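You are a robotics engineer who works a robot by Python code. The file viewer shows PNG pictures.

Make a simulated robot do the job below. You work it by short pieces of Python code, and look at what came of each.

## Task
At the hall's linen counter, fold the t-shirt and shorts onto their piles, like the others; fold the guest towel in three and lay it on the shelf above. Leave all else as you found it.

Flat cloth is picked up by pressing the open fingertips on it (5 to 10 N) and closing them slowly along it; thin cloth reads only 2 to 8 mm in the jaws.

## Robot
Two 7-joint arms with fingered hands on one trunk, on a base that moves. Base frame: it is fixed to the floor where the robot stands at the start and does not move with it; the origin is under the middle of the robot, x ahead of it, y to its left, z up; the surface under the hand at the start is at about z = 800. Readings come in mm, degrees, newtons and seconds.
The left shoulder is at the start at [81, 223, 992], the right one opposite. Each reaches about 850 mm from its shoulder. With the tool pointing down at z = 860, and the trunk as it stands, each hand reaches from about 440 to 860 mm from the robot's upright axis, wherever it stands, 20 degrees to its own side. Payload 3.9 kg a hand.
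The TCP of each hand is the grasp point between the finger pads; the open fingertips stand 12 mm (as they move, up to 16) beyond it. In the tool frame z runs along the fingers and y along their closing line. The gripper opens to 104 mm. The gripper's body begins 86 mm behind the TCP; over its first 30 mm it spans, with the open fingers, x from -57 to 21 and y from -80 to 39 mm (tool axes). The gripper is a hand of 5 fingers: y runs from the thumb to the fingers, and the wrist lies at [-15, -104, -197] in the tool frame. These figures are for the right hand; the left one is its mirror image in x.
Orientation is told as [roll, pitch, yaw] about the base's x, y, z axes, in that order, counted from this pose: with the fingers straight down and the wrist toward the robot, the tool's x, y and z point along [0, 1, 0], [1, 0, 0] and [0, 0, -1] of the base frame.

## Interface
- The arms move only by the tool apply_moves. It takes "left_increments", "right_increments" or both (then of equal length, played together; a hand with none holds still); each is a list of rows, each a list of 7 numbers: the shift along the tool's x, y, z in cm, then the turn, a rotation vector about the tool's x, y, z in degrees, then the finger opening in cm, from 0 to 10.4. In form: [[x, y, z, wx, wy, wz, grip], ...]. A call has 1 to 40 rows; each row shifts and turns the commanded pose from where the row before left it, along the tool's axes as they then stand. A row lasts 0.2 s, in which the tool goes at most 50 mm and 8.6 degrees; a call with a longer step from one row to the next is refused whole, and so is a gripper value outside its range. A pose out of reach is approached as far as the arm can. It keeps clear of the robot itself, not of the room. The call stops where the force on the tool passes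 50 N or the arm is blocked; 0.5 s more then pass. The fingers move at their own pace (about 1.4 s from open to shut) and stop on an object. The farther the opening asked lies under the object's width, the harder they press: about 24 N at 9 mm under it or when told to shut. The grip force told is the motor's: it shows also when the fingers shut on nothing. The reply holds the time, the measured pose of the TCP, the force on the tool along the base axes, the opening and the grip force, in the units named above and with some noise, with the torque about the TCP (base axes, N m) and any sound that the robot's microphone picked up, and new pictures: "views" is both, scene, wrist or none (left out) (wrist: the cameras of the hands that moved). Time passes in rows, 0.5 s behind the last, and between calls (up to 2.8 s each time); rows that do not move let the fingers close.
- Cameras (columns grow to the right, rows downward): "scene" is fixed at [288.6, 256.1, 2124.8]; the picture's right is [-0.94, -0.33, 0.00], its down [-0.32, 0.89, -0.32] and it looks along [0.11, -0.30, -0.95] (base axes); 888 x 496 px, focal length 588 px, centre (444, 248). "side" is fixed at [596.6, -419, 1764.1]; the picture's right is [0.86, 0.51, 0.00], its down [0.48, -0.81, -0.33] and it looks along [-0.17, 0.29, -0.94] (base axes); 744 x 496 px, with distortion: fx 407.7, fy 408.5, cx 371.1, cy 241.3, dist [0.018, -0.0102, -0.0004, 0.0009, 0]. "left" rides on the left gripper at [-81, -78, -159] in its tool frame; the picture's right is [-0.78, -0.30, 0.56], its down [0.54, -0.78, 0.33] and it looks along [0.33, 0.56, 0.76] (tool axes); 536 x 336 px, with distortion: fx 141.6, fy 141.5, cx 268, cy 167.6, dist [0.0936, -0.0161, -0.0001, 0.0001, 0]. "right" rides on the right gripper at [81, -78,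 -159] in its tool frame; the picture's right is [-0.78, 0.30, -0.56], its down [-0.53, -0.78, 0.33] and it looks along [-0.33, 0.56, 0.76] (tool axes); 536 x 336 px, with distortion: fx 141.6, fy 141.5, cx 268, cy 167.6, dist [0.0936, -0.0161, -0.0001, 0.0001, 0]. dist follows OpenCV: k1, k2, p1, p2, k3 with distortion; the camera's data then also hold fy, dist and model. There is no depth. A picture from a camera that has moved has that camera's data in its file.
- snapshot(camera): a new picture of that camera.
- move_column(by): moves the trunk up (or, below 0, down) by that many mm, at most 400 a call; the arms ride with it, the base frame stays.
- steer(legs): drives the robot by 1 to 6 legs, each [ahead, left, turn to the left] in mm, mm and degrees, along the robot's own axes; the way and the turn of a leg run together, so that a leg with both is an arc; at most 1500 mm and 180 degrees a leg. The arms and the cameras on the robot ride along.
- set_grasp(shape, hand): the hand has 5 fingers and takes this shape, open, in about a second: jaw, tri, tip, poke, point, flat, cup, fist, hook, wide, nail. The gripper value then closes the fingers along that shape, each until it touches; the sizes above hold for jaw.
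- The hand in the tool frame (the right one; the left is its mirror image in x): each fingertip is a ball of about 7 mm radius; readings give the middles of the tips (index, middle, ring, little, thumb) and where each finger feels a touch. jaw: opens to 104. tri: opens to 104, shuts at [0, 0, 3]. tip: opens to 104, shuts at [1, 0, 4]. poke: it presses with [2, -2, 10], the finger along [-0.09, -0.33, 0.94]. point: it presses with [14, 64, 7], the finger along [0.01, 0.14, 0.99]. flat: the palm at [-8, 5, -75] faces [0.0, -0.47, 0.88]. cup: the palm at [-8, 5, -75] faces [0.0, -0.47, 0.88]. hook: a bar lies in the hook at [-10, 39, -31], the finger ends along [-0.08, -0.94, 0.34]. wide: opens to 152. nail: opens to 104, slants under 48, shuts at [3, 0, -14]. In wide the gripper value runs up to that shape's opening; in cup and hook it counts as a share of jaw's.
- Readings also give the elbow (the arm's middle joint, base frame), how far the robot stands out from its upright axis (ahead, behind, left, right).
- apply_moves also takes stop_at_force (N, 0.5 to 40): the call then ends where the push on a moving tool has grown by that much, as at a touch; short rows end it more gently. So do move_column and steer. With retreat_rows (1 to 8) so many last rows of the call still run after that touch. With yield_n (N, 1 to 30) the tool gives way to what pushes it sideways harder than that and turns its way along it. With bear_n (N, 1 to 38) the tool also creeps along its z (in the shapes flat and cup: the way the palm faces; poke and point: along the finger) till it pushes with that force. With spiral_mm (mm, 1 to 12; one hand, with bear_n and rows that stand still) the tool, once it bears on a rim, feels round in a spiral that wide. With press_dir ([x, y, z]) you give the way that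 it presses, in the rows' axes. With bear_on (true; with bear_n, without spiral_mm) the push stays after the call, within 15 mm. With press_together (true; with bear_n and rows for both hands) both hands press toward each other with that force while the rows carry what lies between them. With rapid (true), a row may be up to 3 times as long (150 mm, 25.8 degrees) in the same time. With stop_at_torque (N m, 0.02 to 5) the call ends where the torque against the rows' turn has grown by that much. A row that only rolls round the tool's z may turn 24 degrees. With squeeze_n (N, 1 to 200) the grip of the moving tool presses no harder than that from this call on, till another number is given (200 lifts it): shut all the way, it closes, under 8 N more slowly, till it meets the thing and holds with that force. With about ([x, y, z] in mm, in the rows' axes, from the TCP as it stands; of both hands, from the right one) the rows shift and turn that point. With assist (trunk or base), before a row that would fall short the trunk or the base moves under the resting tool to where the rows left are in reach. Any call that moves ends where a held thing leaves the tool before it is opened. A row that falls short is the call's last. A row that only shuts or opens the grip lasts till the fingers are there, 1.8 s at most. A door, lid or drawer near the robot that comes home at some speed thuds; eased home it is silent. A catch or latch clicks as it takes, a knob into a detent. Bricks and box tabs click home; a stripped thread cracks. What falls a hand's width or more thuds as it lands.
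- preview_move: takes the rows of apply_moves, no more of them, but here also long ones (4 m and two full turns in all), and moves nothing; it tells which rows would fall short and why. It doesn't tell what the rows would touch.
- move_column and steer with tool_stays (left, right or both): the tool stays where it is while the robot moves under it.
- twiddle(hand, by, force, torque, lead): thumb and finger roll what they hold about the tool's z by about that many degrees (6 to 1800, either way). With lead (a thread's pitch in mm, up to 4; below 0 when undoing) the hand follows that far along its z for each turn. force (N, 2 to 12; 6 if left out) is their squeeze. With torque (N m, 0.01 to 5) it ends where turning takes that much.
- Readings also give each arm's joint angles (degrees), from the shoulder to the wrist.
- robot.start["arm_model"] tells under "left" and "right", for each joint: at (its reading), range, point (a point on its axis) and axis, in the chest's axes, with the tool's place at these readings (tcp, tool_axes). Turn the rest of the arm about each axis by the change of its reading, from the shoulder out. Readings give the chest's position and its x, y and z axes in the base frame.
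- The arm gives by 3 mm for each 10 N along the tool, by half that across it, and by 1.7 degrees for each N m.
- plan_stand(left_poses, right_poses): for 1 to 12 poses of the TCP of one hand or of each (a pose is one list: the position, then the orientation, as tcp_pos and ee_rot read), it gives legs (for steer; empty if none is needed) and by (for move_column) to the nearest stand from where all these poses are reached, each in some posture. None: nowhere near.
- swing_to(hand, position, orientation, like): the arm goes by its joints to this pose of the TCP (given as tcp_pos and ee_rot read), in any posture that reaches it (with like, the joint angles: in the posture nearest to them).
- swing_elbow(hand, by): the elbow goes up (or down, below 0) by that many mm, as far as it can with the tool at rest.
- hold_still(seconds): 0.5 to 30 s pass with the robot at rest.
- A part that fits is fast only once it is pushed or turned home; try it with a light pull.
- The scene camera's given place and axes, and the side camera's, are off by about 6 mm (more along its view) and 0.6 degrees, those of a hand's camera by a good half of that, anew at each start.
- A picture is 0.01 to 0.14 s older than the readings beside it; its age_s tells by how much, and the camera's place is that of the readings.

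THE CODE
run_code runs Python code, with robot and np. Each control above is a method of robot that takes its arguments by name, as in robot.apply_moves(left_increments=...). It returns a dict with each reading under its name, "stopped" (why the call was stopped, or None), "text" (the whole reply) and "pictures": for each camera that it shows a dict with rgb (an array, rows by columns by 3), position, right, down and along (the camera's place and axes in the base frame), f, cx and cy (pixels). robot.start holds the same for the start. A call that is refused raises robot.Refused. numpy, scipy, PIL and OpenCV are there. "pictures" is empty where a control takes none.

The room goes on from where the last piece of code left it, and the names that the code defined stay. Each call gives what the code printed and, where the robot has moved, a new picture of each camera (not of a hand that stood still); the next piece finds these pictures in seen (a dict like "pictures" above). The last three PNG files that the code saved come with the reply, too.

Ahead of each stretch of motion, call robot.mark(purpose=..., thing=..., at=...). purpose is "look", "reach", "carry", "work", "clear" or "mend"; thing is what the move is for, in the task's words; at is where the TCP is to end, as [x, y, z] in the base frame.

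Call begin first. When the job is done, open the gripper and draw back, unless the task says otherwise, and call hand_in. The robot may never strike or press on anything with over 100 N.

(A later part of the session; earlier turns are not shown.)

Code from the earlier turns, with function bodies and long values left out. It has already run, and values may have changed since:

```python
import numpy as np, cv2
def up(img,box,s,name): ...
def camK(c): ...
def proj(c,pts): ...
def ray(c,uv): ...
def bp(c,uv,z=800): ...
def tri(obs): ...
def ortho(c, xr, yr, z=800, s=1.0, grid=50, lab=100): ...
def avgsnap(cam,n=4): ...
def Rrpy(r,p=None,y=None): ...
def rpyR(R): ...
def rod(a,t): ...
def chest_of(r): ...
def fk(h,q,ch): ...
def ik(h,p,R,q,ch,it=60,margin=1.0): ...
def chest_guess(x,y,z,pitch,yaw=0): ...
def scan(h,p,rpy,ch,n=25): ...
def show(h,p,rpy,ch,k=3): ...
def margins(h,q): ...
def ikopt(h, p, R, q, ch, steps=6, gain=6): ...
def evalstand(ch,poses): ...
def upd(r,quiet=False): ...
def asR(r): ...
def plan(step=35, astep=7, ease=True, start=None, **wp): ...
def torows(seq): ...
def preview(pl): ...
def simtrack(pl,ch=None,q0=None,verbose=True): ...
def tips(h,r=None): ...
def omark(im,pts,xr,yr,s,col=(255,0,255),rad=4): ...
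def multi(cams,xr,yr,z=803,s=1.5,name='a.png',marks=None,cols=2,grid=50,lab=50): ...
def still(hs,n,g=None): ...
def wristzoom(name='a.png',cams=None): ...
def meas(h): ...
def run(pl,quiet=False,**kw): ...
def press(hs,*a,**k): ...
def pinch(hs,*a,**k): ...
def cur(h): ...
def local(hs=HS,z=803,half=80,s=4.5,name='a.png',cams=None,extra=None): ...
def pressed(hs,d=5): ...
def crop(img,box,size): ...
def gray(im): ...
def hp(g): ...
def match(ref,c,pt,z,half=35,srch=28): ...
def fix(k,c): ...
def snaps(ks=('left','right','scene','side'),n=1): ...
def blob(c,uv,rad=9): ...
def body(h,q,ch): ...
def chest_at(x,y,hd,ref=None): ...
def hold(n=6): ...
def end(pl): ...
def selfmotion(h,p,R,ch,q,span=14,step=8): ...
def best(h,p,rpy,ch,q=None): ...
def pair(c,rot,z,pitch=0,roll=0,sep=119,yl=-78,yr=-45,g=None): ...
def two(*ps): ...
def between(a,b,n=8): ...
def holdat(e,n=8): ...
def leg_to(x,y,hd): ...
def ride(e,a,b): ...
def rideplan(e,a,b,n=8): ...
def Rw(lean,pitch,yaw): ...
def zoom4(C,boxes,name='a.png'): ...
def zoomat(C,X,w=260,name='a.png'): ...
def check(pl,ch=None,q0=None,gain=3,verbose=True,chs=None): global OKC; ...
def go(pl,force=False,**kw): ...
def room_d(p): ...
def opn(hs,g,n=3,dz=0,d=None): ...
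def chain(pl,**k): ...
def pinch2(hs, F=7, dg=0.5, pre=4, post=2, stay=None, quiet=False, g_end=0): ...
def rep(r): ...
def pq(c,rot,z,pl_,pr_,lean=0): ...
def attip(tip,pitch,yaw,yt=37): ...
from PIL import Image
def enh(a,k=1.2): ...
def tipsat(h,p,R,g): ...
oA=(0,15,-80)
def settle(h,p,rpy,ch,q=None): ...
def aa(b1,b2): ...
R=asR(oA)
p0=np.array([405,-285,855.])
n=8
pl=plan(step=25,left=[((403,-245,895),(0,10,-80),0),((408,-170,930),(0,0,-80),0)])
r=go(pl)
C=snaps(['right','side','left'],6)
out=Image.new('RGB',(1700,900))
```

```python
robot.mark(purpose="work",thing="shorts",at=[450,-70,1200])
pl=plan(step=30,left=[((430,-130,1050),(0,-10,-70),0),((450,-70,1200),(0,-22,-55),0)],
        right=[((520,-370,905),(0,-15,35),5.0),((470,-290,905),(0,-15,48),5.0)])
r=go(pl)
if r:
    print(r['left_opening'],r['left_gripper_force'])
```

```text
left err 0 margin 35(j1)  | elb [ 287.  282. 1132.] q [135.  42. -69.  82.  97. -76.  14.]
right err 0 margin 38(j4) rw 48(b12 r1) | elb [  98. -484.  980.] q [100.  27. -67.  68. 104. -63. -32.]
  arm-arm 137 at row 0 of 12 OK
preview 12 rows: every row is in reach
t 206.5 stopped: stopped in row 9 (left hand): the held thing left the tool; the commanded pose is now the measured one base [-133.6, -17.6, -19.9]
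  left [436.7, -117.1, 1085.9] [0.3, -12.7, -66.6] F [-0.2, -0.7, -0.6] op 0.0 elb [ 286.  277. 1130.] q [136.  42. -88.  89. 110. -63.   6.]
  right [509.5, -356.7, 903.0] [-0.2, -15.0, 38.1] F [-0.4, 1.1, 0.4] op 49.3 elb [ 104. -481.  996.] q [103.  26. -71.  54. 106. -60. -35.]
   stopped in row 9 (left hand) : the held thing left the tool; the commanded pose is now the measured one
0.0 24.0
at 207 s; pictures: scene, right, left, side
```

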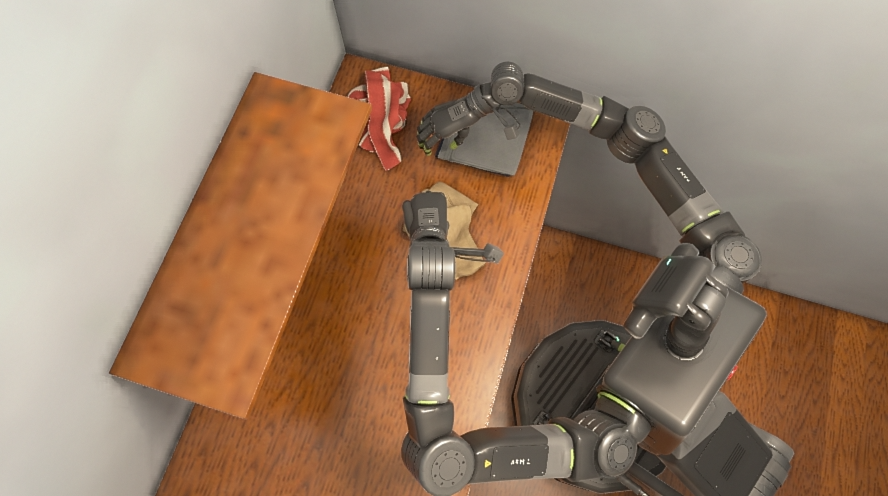

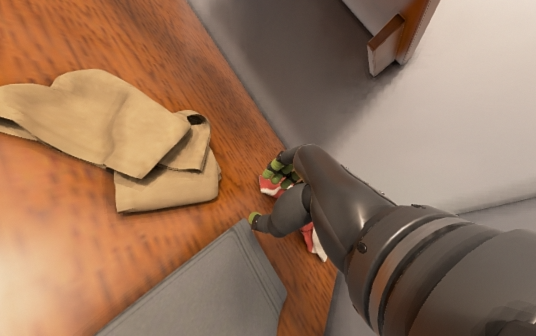

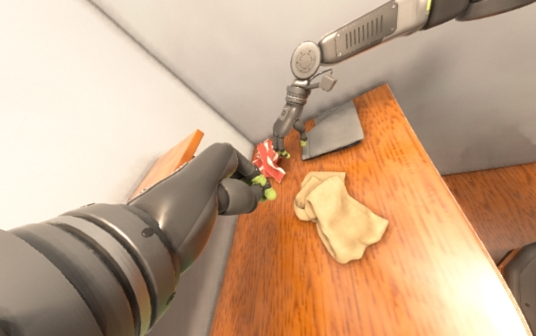

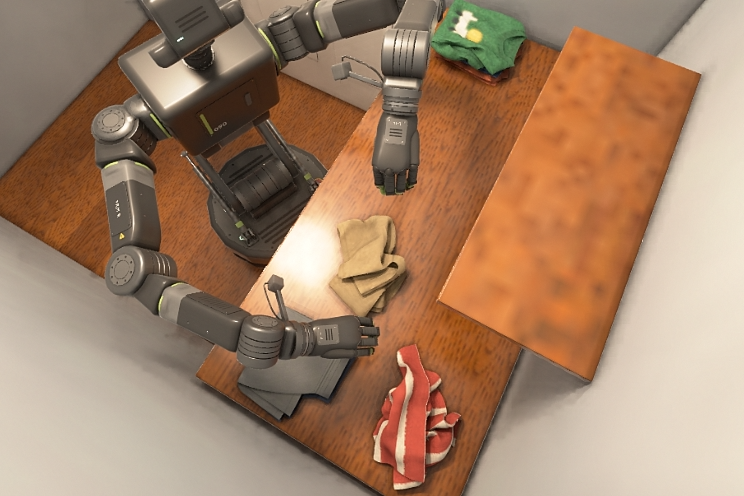

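```python
C=snaps(['right','side','left','scene'],6)
multi([C['side'],C['scene'],C['left'],C['right']],(320,600),(-350,-50),z=825,s=2.5,cols=2,grid=50,lab=50)
out=Image.new('RGB',(1700,900))
out.paste(crop(C['right']['rgb'],(0,30,240,270),(900,900)),(0,0))
out.paste(crop(C['side']['rgb'],(318,208,420,323),(800,900)),(900,0));out.save('b.png')
```

```text
at 207 s; pictures: a.png, b.png
```

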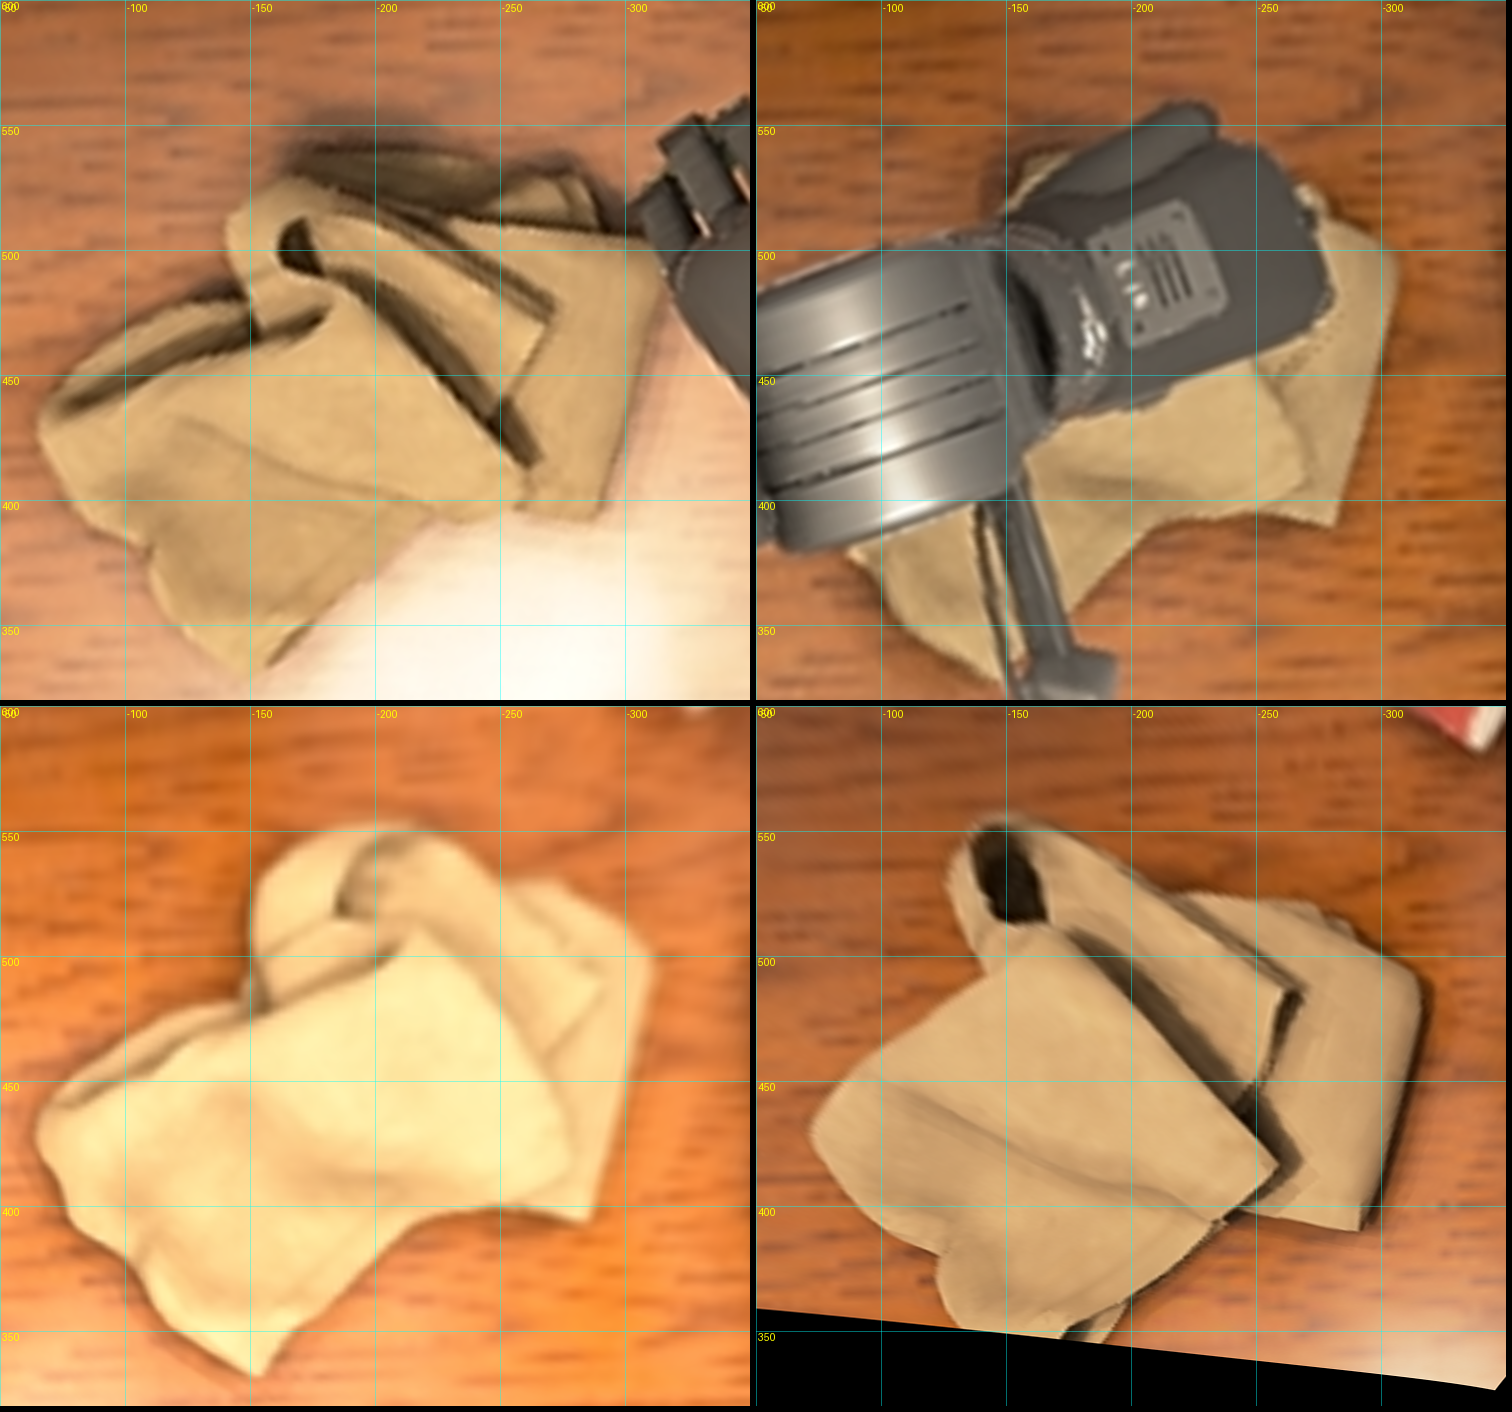

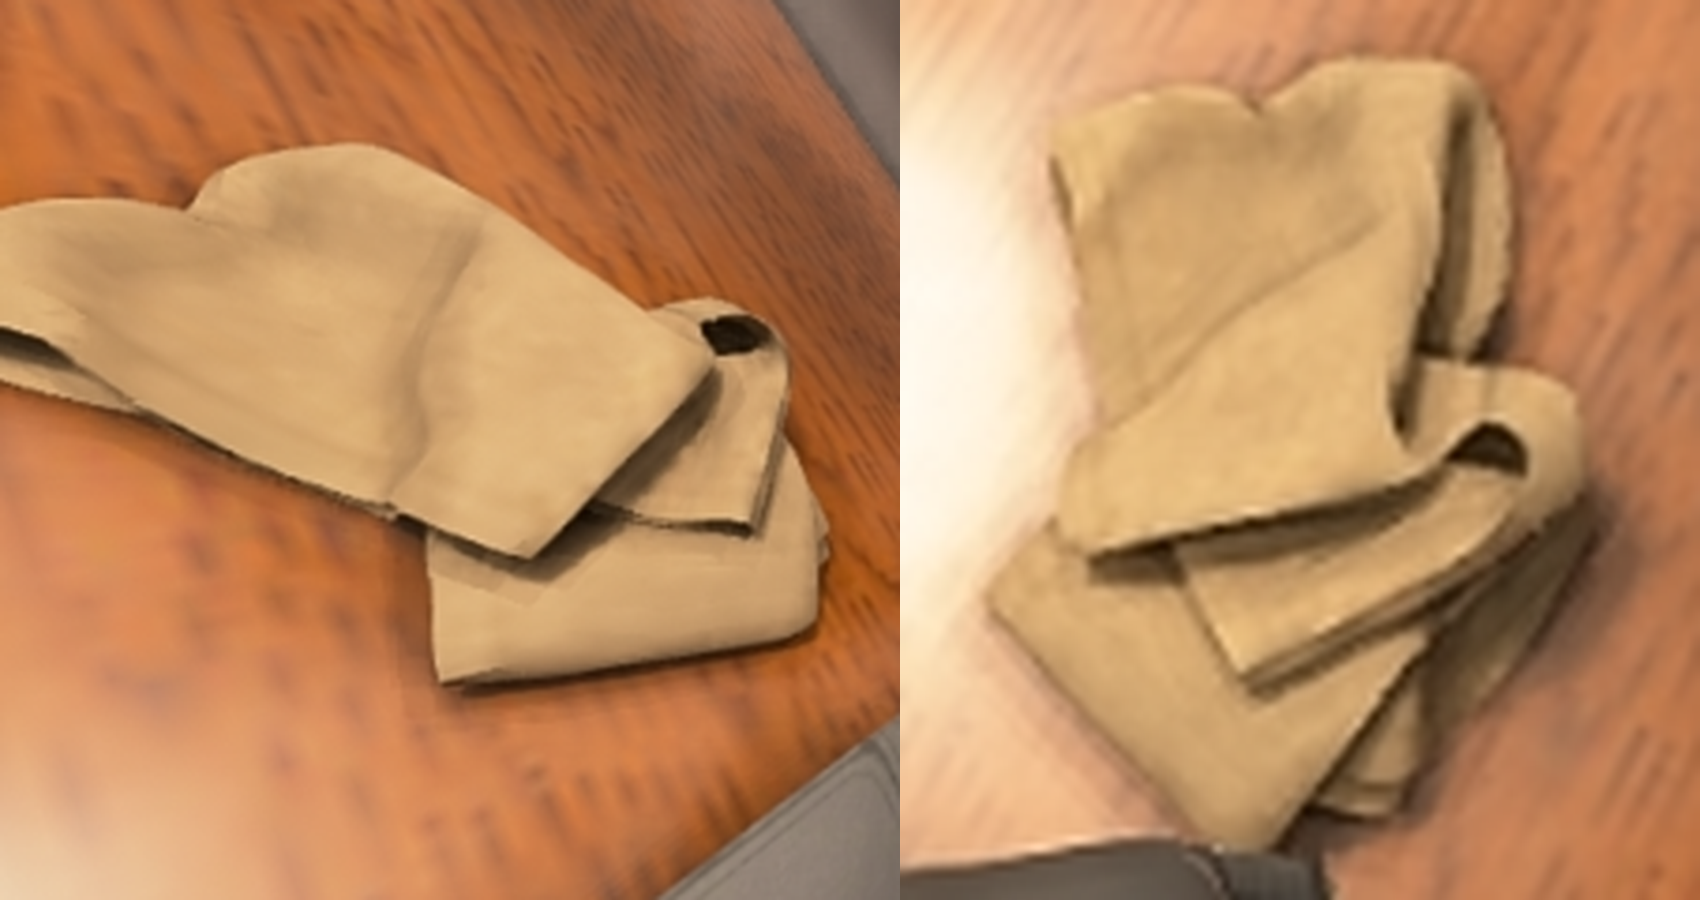

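```python
oL=(0,0,-49)
pl=plan(left=[((390,-140,930),(0,-3,-52),5.6),((372,-147,862),oL,5.6)],
        right=[((480,-350,900),(0,-12,48),5.6),((455,-345,895),(0,-8,55),5.6)])
robot.mark(purpose="mend",thing="shorts",at=[372,-147,862])
r=go(pl)
if r:
    C=snaps(['left','right'],3)
    local(['left'],z=822,half=80,s=4.5,name='a.png',cams=C)
```

```text
left err 0 margin 30(j4)  | elb [ 328.  245. 1055.] q [117.  38. -93. 114.  72. -66.  53.]
right err 0 margin 40(j6) rw 49(b16 r8) | elb [ 101. -483.  994.] q [103.  27. -69.  57. 110. -75. -46.]
  arm-arm 129 at row 8 of 9 OK
preview 9 rows: every row is in reach
t 209.3 stopped: None base [-133.7, -17.5, -19.9]
  left [367.4, -147.3, 862.4] [0.1, -0.2, -49.3] F [-0.4, 0.1, -0.5] op 55.2 elb [ 312.  242. 1099.] q [ 128.   36. -107.  115.   76.  -57.   57.]
  right [455.4, -346.5, 895.9] [0.0, -8.1, 55.3] F [0.2, -0.9, -1.0] op 54.8 elb [  98. -484.  997.] q [103.  26. -70.  56. 111. -75. -47.]
at 209 s; pictures: scene, right, left, side, a.png
```

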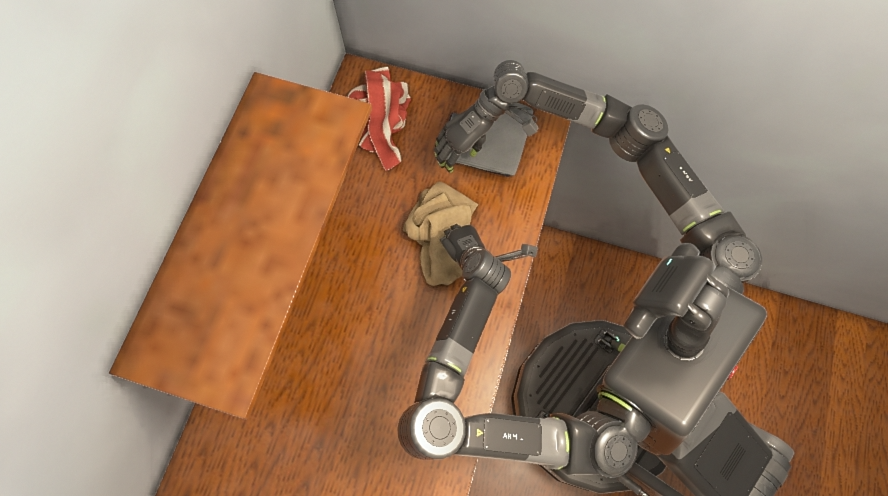

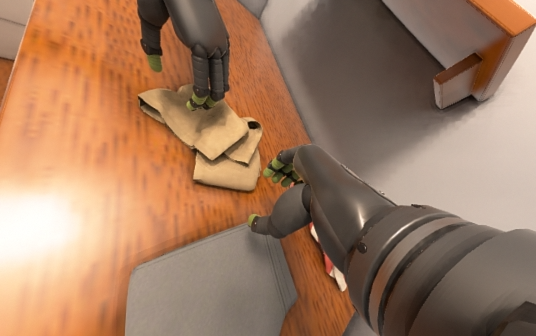

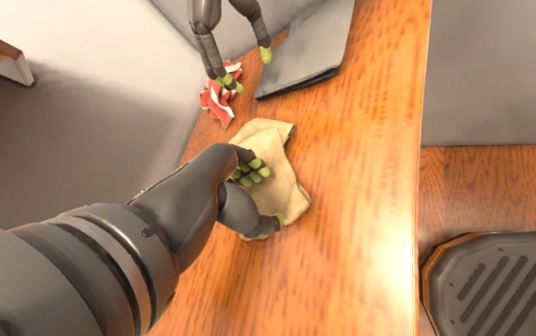

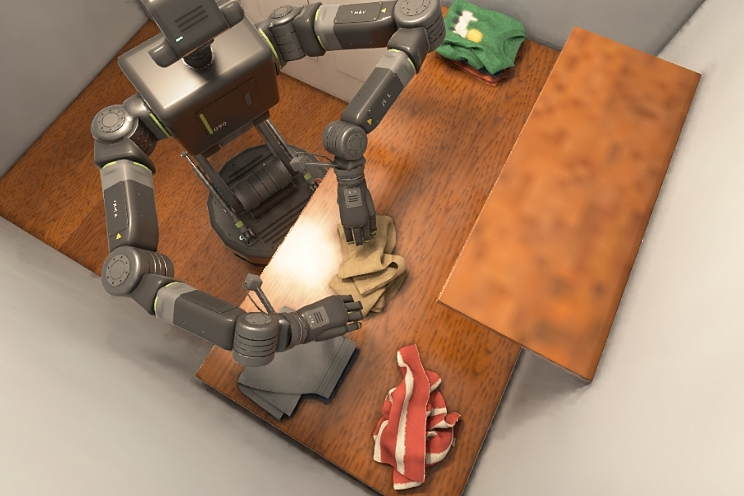

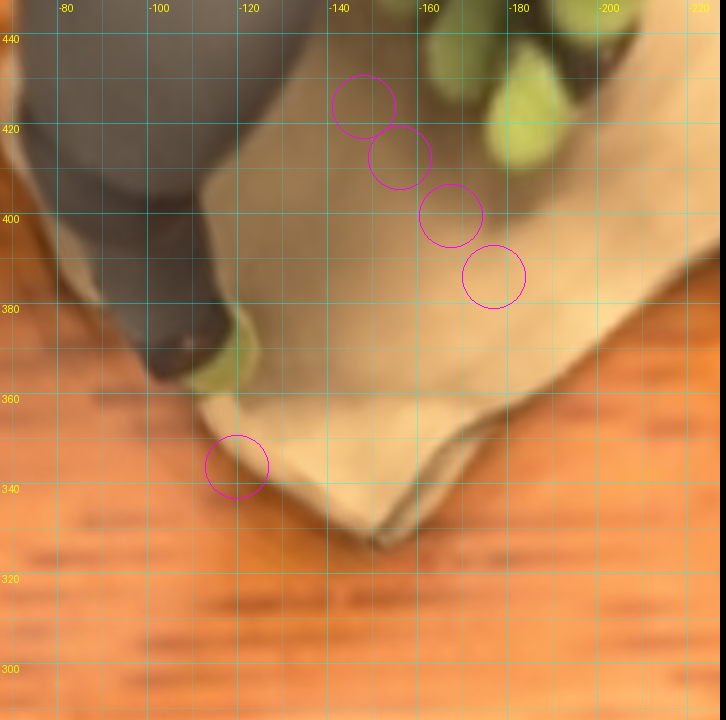

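```python
robot.mark(purpose="mend",thing="shorts",at=[361,-140,813])
r=go(plan(step=25,left=[((361,-140,821),oL,5.6)]),force=True,quiet=True)
if r:
    r=pinch(['left'],F=7)
    print(r['left_opening'],r['left_gripper_force'])
    robot.mark(purpose="work",thing="shorts",at=[375,-50,905])
    r=go(plan(step=25,start=pressed(['left']),left=[((363,-125,860),oL,0),((375,-50,905),oL,0)]),force=True)
    print(r['left_opening'],r['left_gripper_force'])
    C=snaps(['right','side','left','scene'],4)
    multi([C['side'],C['right']],(300,600),(-350,0),z=820,s=2.2,cols=2,grid=50,lab=50)
```

```text
left err 0 margin 26(j4)  | elb [ 325.  249. 1055.] q [ 118.   38. -102.  118.   67.  -60.   59.]
  arm-arm 135 at row 0 of 4 OK
preview 4 rows: every row is in reach
t 216.3 stopped: None base [-133.7, -17.5, -19.9]
  left [362.2, -141.3, 813.1] [-0.2, -0.3, -48.8] F [-0.7, -0.3, 7.5] op 6.8 elb [ 321.  242. 1074.] q [ 122.   37. -109.  118.   66.  -55.   63.]
  right [454.5, -346.0, 896.3] [0.0, -8.0, 55.3] F [-0.2, 0.7, -0.3] op 54.8 elb [  98. -484.  997.] q [103.  26. -70.  56. 110. -75. -47.]
6.8 24.1
left err 0 margin 23(j4)  | elb [ 286.  337. 1058.] q [122.  55. -90. 121.  83. -69.  42.]
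  arm-arm 149 at row 1 of 8 OK
preview 8 rows: every row is in reach
t 218.4 stopped: None base [-133.7, -17.5, -19.9]
  left [376.2, -48.0, 907.1] [0.0, 0.6, -48.8] F [0.3, -1.1, 0.4] op 3.2 elb [ 276.  339. 1093.] q [ 134.   54. -103.  121.   87.  -62.   41.]
  right [454.9, -345.9, 896.2] [0.0, -8.0, 55.3] F [0.0, 0.4, -0.8] op 54.8 elb [  98. -484.  997.] q [103.  26. -70.  56. 110. -75. -47.]
3.2 23.5
at 219 s; pictures: scene, left, side, a.png
```

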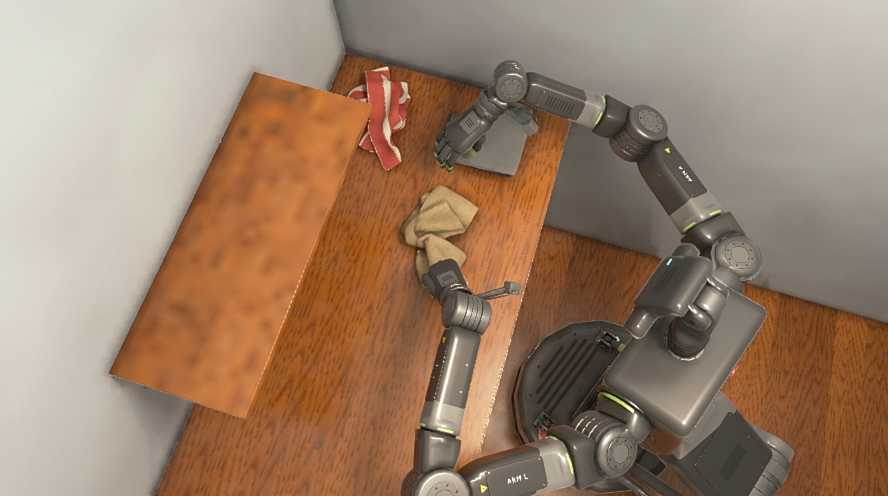

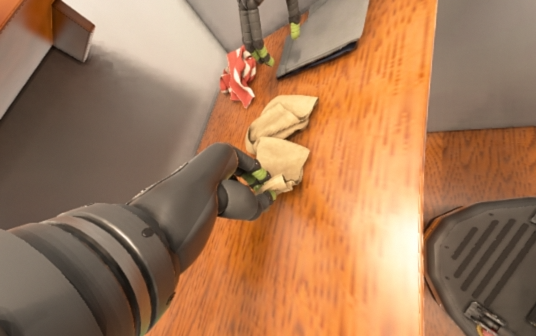

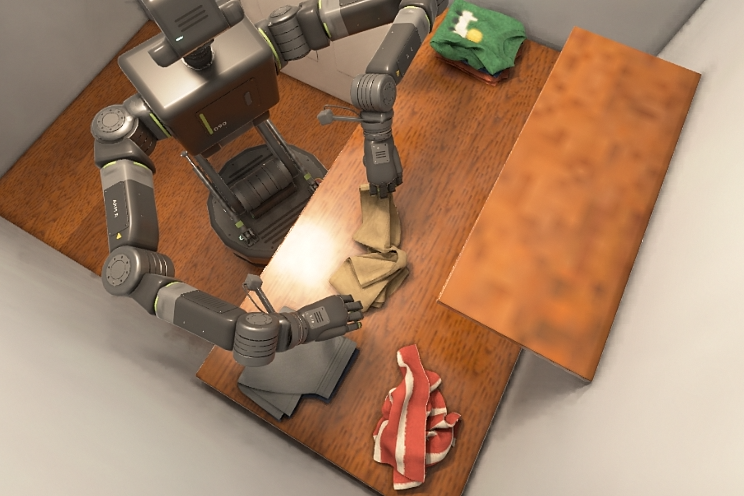

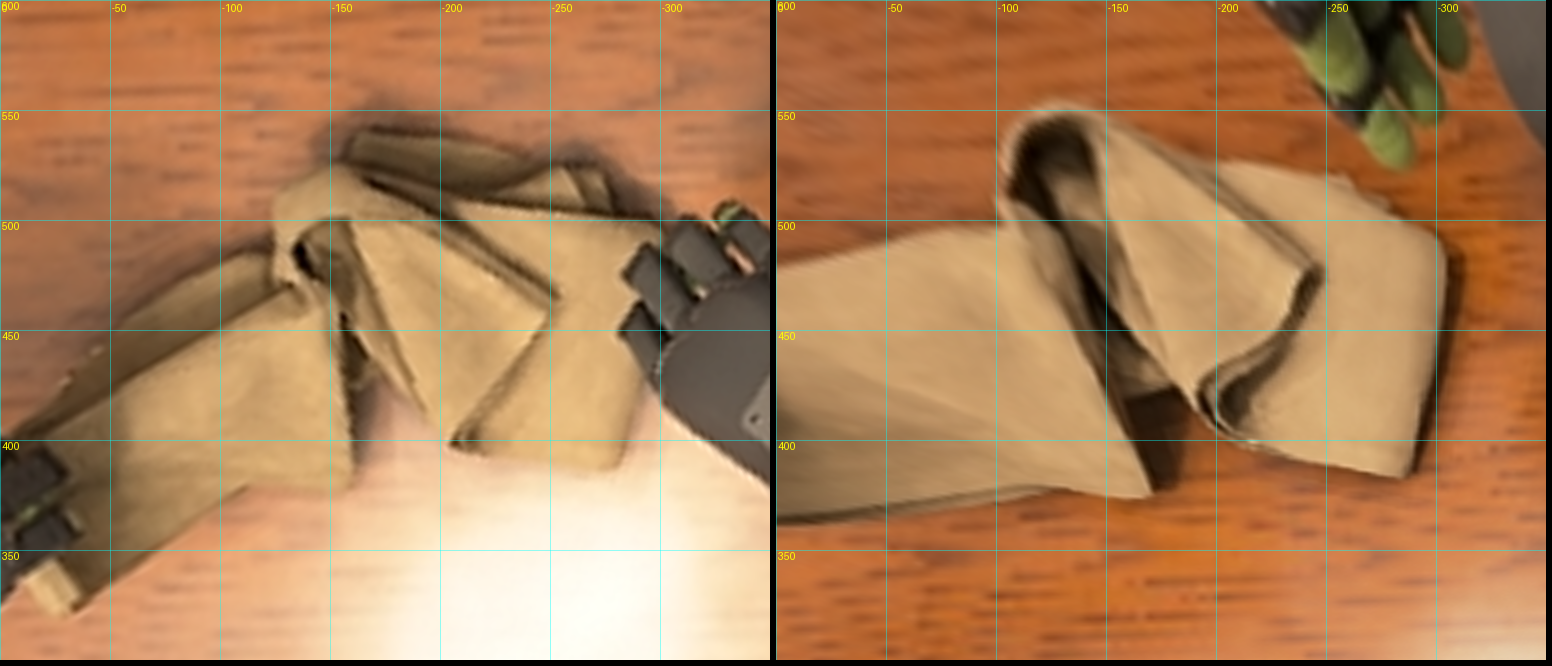

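```python
oR=(0,0,8)
robot.mark(purpose="reach",thing="shorts",at=[405,-258,822])
r=go(plan(right=[((412,-270,865),(0,-1,15),4.4),((405,-258,838),oR,4.4)]))
if r:
    C=snaps(['right'],3)
    local(['right'],z=812,half=70,s=4,name='a.png',cams=C)
```

```text
right err 0 margin 42(j6) rw 25(b16 r4) | elb [  85. -497. 1015.] q [108.  30. -88.  98.  69. -66.  44.]
  arm-arm 98 at row 8 of 9 OK
preview 9 rows: every row is in reach
t 220.7 stopped: None base [-133.7, -17.5, -19.9]
  left [376.2, -48.0, 906.8] [0.0, 0.6, -48.8] F [-0.8, -0.2, 0.2] op 3.2 elb [ 275.  336. 1092.] q [ 134.   54. -103.  121.   87.  -62.   41.]
  right [404.2, -259.2, 836.5] [0.0, 0.0, 7.6] F [0.3, 0.4, 0.4] op 44.1 elb [  84. -497. 1012.] q [108.  30. -88.  98.  68. -66.  45.]
at 221 s; pictures: scene, right, side, a.png
```

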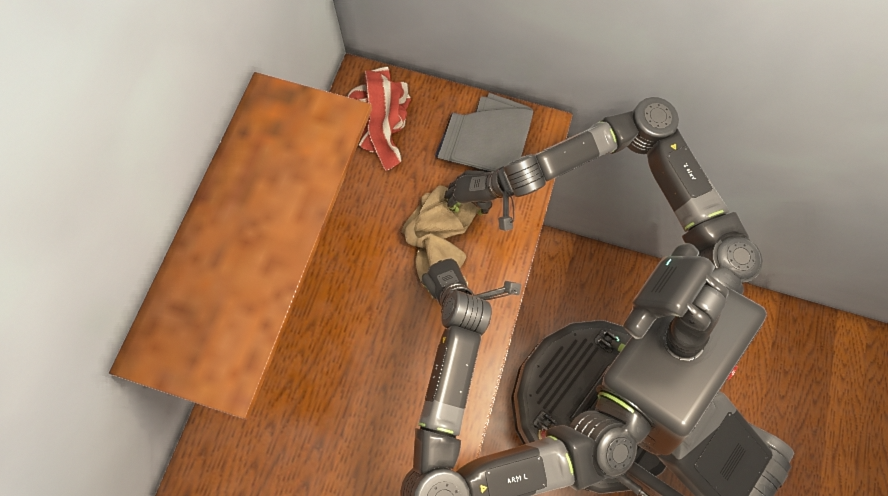

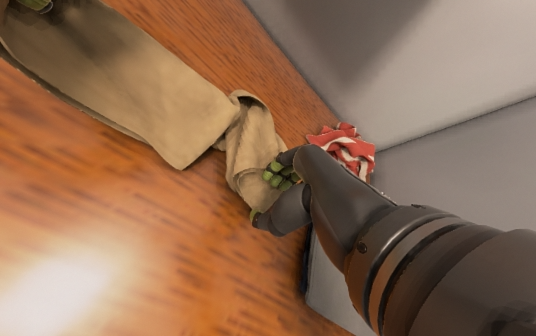

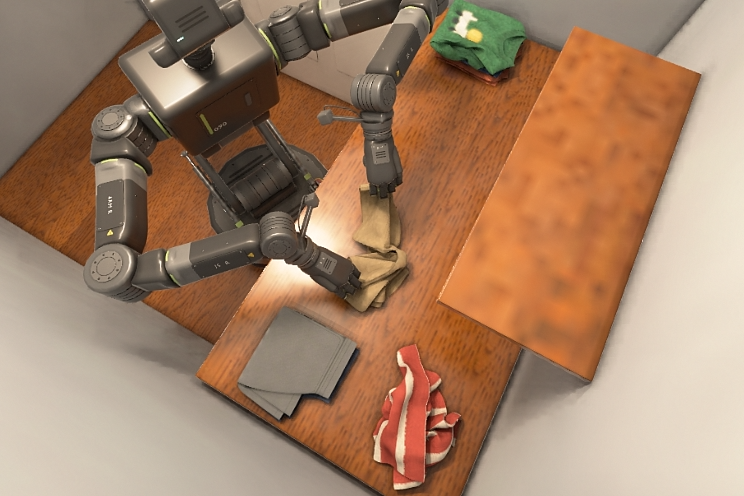

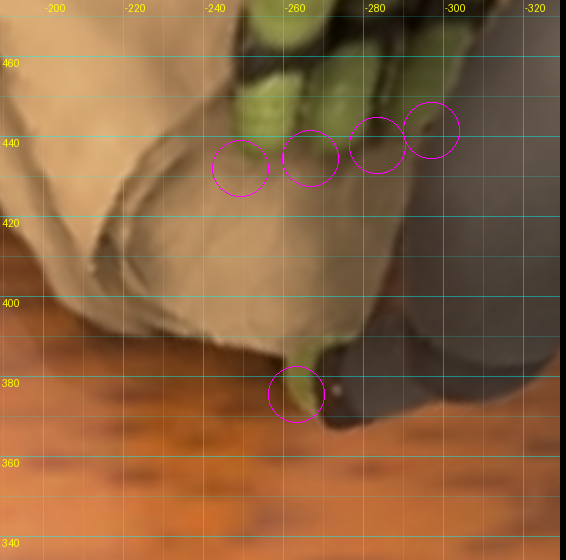

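```python
r=go(plan(step=25,right=[((404,-259,820),oR,4.4)]),force=True,quiet=True)
r=pinch(['right'],F=7)
print(r['right_opening'],r['right_gripper_force'])
st=pressed(['right']);st['left']=meas('left')
pl=plan(step=28,start=st,left=[((400,0,960),(0,-5,-50),0),((470,90,1090),(0,-18,-50),0),((500,130,1175),(0,-25,-50),0)],
                        right=[((412,-250,900),(0,-5,10),0),((470,-210,1075),(0,-18,15),0),((500,-185,1175),(0,-25,20),0)])
robot.mark(purpose="work",thing="shorts",at=[500,-185,1175])
if r['right_opening']>1.5:
    r=go(pl)
    if r: print(r['left_opening'],r['right_opening'])
```

```text
right err 0 margin 46(j4) rw 35(b16 r0) | elb [  84. -497. 1004.] q [106.  31. -88.  98.  67. -64.  45.]
  arm-arm 98 at row 0 of 1 OK
preview 1 rows: every row is in reach
t 226.1 stopped: None base [-133.7, -17.5, -19.9]
  left [375.8, -48.5, 907.3] [0.0, 0.6, -48.8] F [-0.5, 0.1, -0.3] op 3.2 elb [ 273.  337. 1096.] q [ 134.   54. -103.  121.   87.  -62.   41.]
  right [406.4, -256.9, 814.9] [0.0, -0.3, 8.0] F [0.4, -2.4, 8.4] op 7.2 elb [  85. -497. 1005.] q [106.  30. -90.  98.  66. -63.  46.]
7.2 23.9
left err 0 margin 24(j4)  | elb [ 244.  382. 1071.] q [130.  64. -62.  80. 102. -80.  -6.]
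right err 0 margin 32(j2) rw 35(b16 r1) | elb [ 124. -389. 1138.] q [129.   9. -68.  57.  84. -64.  14.]
  arm-arm 99 at row 0 of 16 OK
preview 16 rows: every row is in reach
t 230.8 stopped: None base [-133.7, -17.5, -19.9]
  left [498.2, 129.4, 1173.4] [0.0, -25.3, -50.1] F [0.3, -1.3, -0.4] op 2.3 elb [ 214.  402. 1094.] q [147.  67. -88.  82. 112. -71.  -8.]
  right [499.3, -186.5, 1176.4] [0.1, -24.7, 20.3] F [0.0, 0.1, -0.4] op 3.6 elb [ 119. -395. 1143.] q [129.  10. -69.  58.  85. -63.  15.]
2.3 3.6
at 231 s; pictures: scene, right, left, side
```

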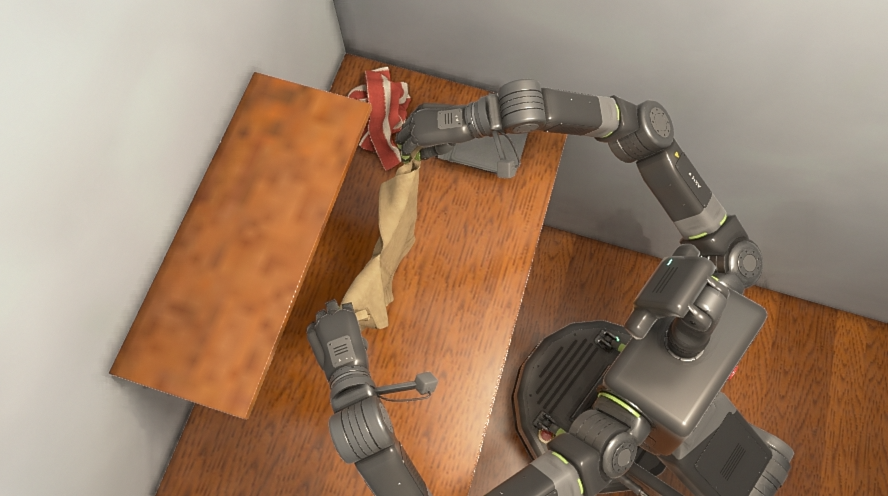

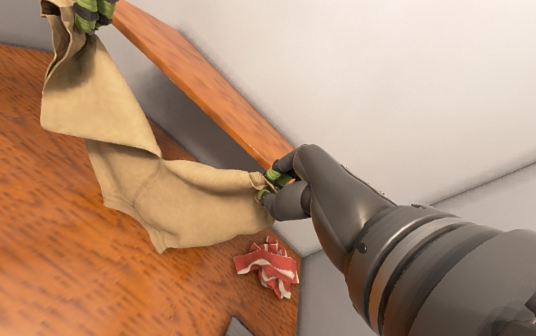

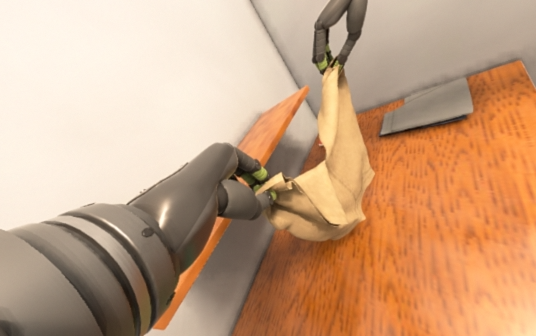

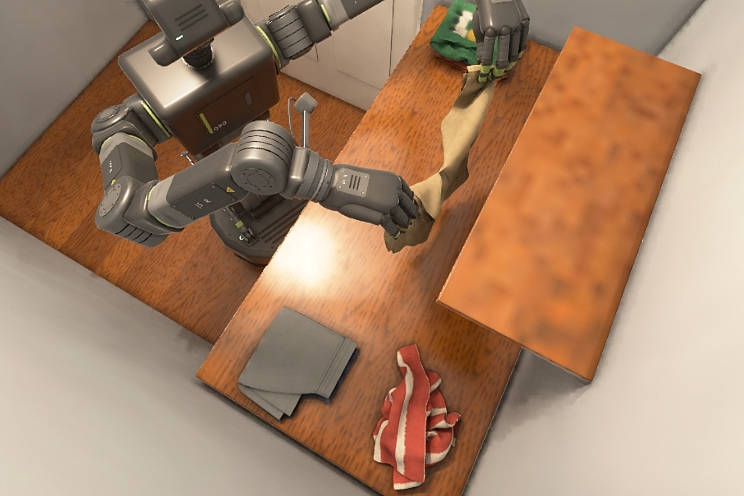

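```python
C=snaps(['right','side','left','scene'],4)
out=Image.new('RGB',(1700,850))
out.paste(crop(C['right']['rgb'],(20,0,300,280),(850,850)),(0,0))
out.paste(crop(C['left']['rgb'],(210,50,410,250),(850,850)),(850,0));out.save('b.png')
c=C['right']
for uv in [(104,203),(160,252),(135,205),(162,158),(42,126)]:
    print(uv,[ (np.array(c['position'])+ray(c,uv)*(x-c['position'][0])/ray(c,uv)[0]).round() for x in (470,500,530)])
```

```text
Traceback (most recent call last):
  File "code97", line 7, in <module>
    print(uv,[ (np.array(c['position'])+ray(c,uv)*(x-c['position'][0])/ray(c,uv)[0]).round() for x in (470,500,530)])
                                        ~~~~~~~~~^^~~~~~~~~~~~~~~~~~~~
TypeError: can't multiply sequence by non-int of type 'numpy.float64'
at 233 s; pictures: b.png
```

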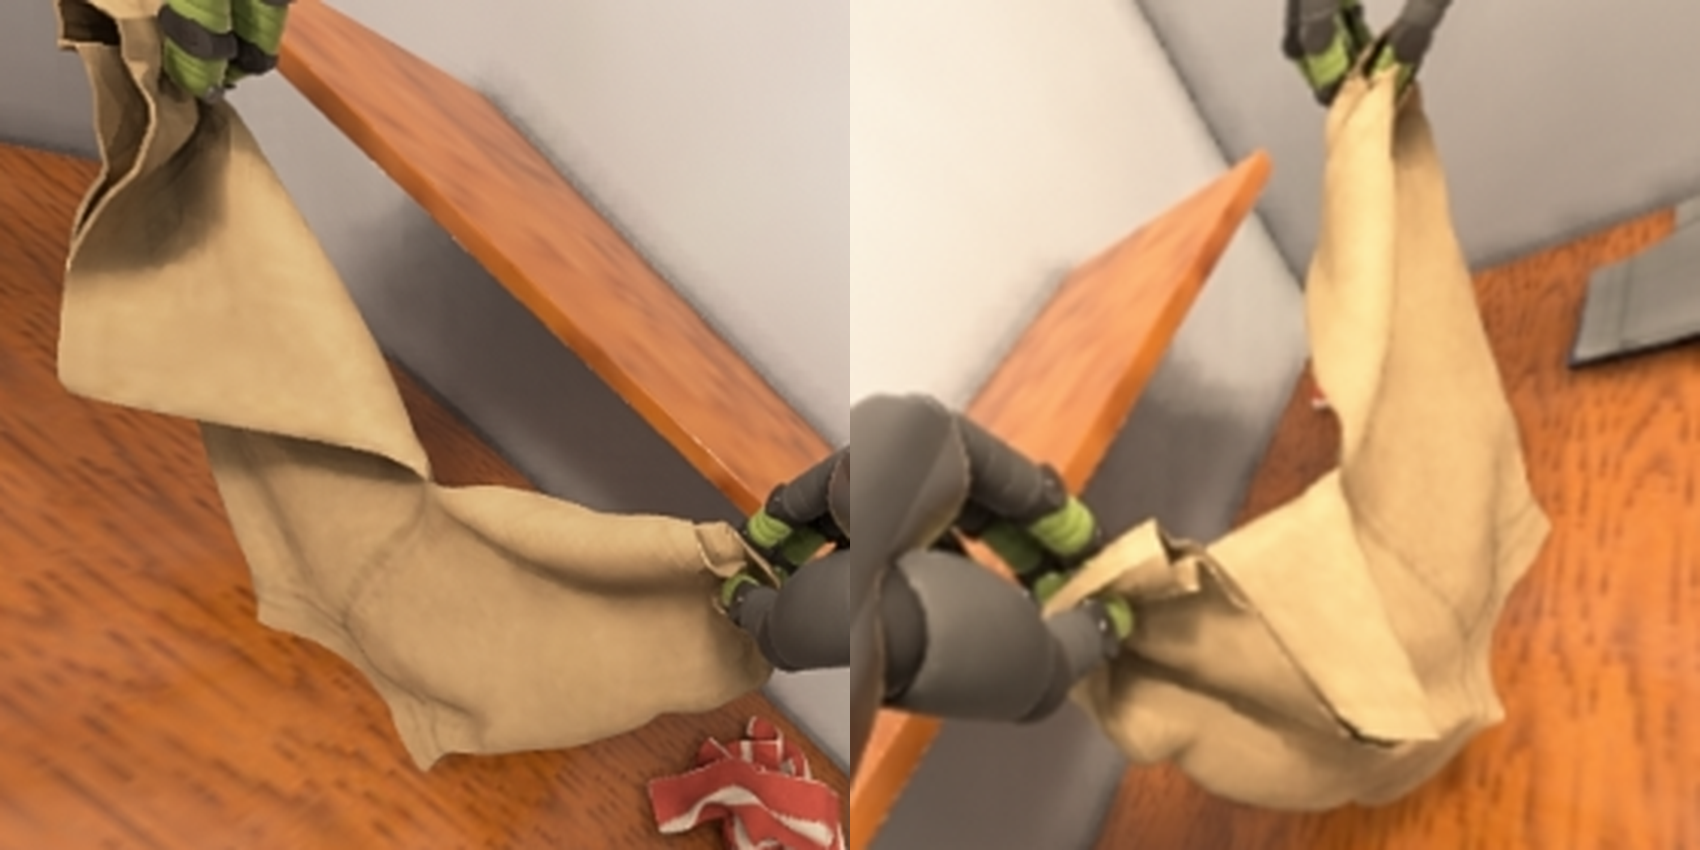

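```python
for a,b in [((161.5,253),(374.5,175)),((106,204),(363.5,219)),((162,158),(326,161)),((41,125),(348,224))]:
    print(tri([(C['right'],a),(C['left'],b)]))
out=Image.new('RGB',(1500,800))
out.paste(crop(C['side']['rgb'],(360,50,550,260),(724,800)),(0,0))
out.paste(crop(C['scene']['rgb'],(290,150,470,340),(758,800)),(730,0));out.save('b.png')
```

```text
(array([ 497.85252543, -130.79283083,  875.84033481]), [0.1521110520421289, 0.15211105204201855])
(array([494.69194668,  17.12744606, 890.81215999]), [0.9147432258023662, 0.9147432258023587])
(array([ 518.73778907,  -23.10173881, 1065.88392462]), [0.25016569229523905, 0.25016569229513264])
(array([ 459.65068346,   92.65650843, 1034.50105249]), [0.43421949198247867, 0.4342194919824709])
at 233 s; pictures: b.png
```

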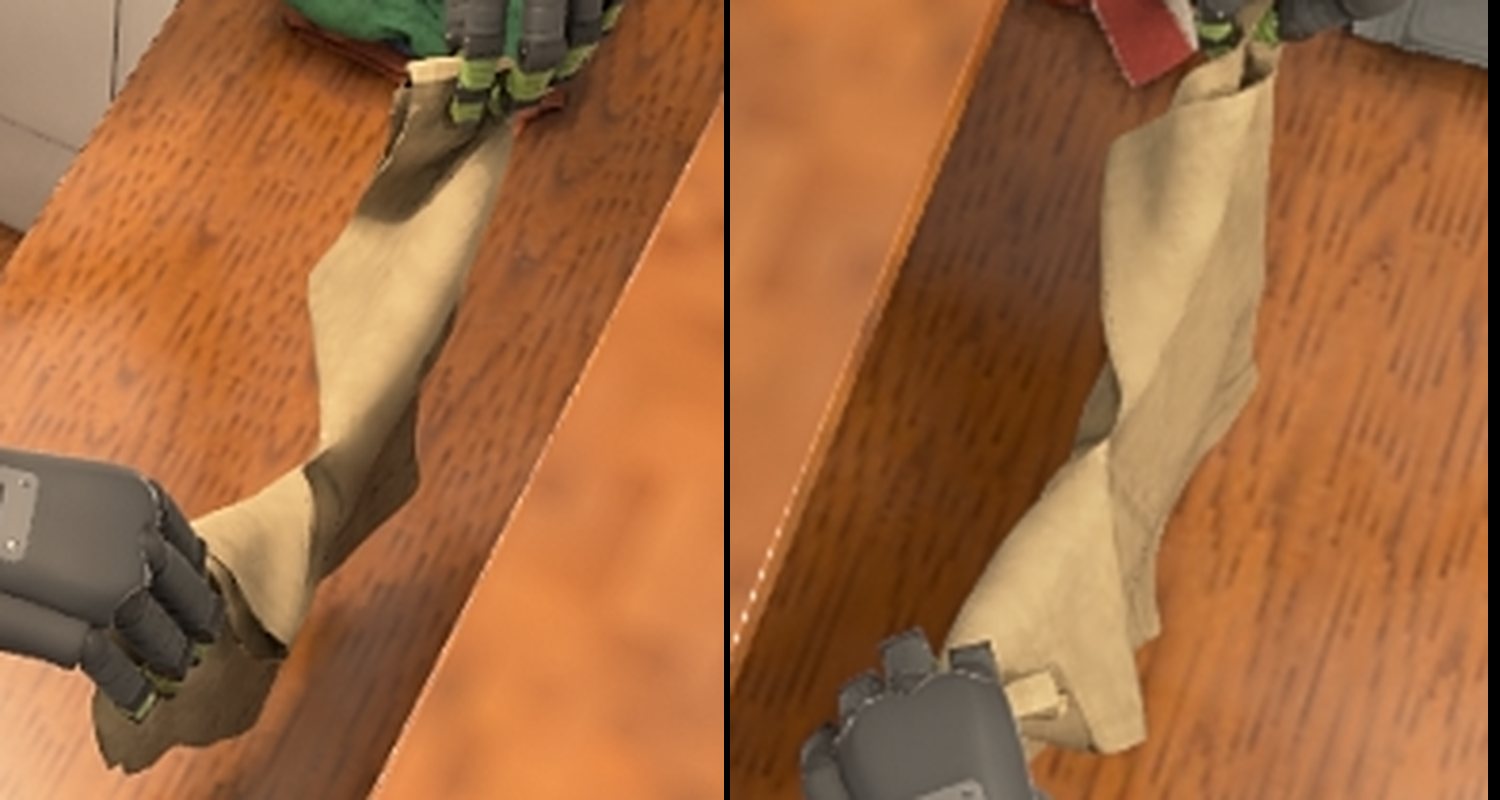

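```python
print('rear corner',bp(C['side'],(150,20),0), bp(C['side'],(0,178),0))
pl=plan(step=28,left=[((540,140,1100),(0,-25,-52),0),((440,148,975),(0,-12,-58),0),((335,150,870),(0,3,-68),0),((305,150,845),(0,8,-72),0)],
               right=[((540,-195,1100),(0,-25,20),0),((440,-198,975),(0,-12,22),0),((335,-198,870),(0,0,25),0),((305,-198,845),(0,0,25),0)])
check(pl);preview(pl)
```

```text
rear corner [-1464.83322901   599.93141924     0.        ] [-1.42634570e+03 -5.32607974e+02  2.27373675e-13]
left err 0 margin 12(j4) shelf 4(b1 r4) | elb [125. 471. 999.] q [103.  94. -75. 132. 106. -72. -14.]
right err 0 margin 26(j4) rw 19(b16 r17) shelf 34(b1 r4) | elb [  62. -515. 1014.] q [107.  35. -85. 118.  72. -66.  42.]
  arm-arm 249 at row 17 of 18 NOT OK
preview 18 rows: every row is in reach
at 233 s; pictures: scene, side
```

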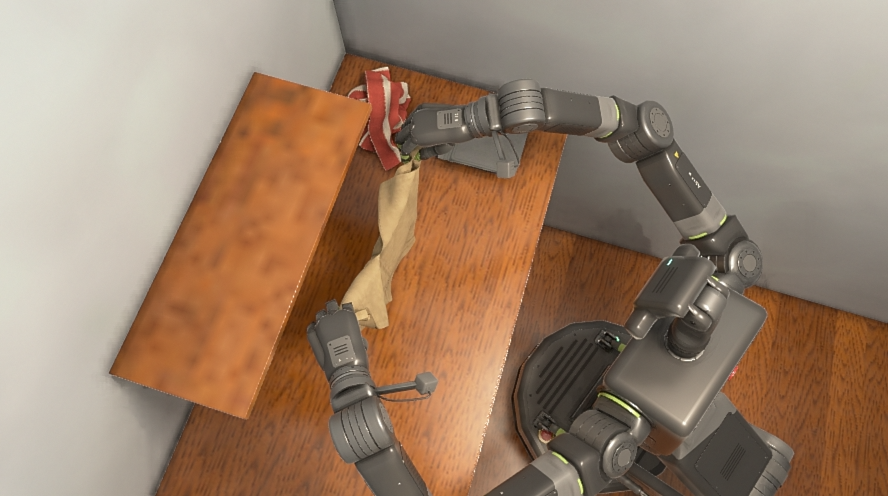

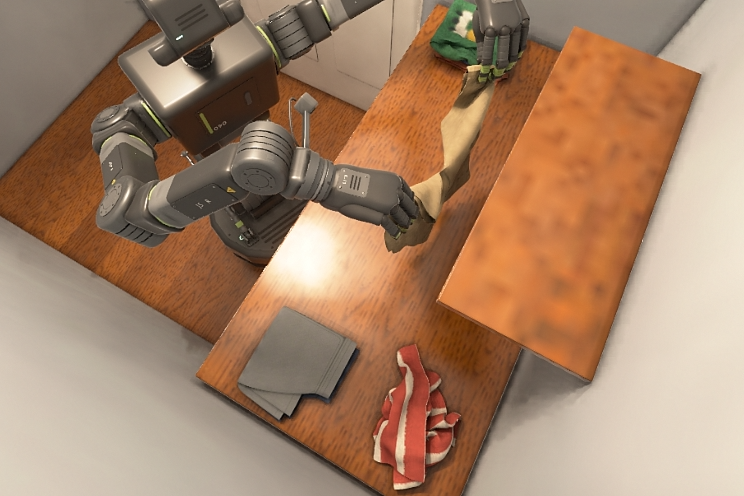

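```python
pl=plan(step=28,left=[((518,140,1095),(0,-25,-52),0),((425,148,980),(0,-12,-58),0),((330,150,880),(0,3,-68),0),((298,150,850),(0,8,-72),0)],
               right=[((522,-195,1095),(0,-25,20),0),((425,-198,980),(0,-12,22),0),((330,-198,880),(0,0,25),0),((298,-198,850),(0,0,25),0)])
robot.mark(purpose="work",thing="shorts",at=[298,-198,850])
r=go(pl)
if r:
    C=snaps(['right','side','left','scene'],4)
    multi([C['side'],C['scene']],(220,640),(-270,230),z=808,s=1.6,cols=2,grid=50,lab=50)
```

```text
left err 0 margin 11(j4) shelf 24(b1 r3) | elb [122. 473. 999.] q [104.  94. -75. 133. 106. -73. -13.]
right err 0 margin 24(j4) rw 17(b16 r16) | elb [  59. -517. 1017.] q [108.  36. -84. 120.  73. -67.  43.]
  arm-arm 249 at row 16 of 17 OK
preview 17 rows: every row is in reach
t 237.5 stopped: None base [-133.7, -17.5, -19.9]
  left [298.9, 151.1, 849.9] [-0.2, 8.1, -72.0] F [0.7, 0.2, 0.0] op 2.3 elb [126. 468. 990.] q [126.  94. -97. 132. 106. -74. -13.]
  right [299.1, -198.9, 848.4] [0.0, -0.2, 24.9] F [-0.1, -0.3, -0.4] op 3.6 elb [  60. -518. 1019.] q [108.  36. -85. 119.  72. -66.  43.]
at 238 s; pictures: scene, right, left, side, a.png
```

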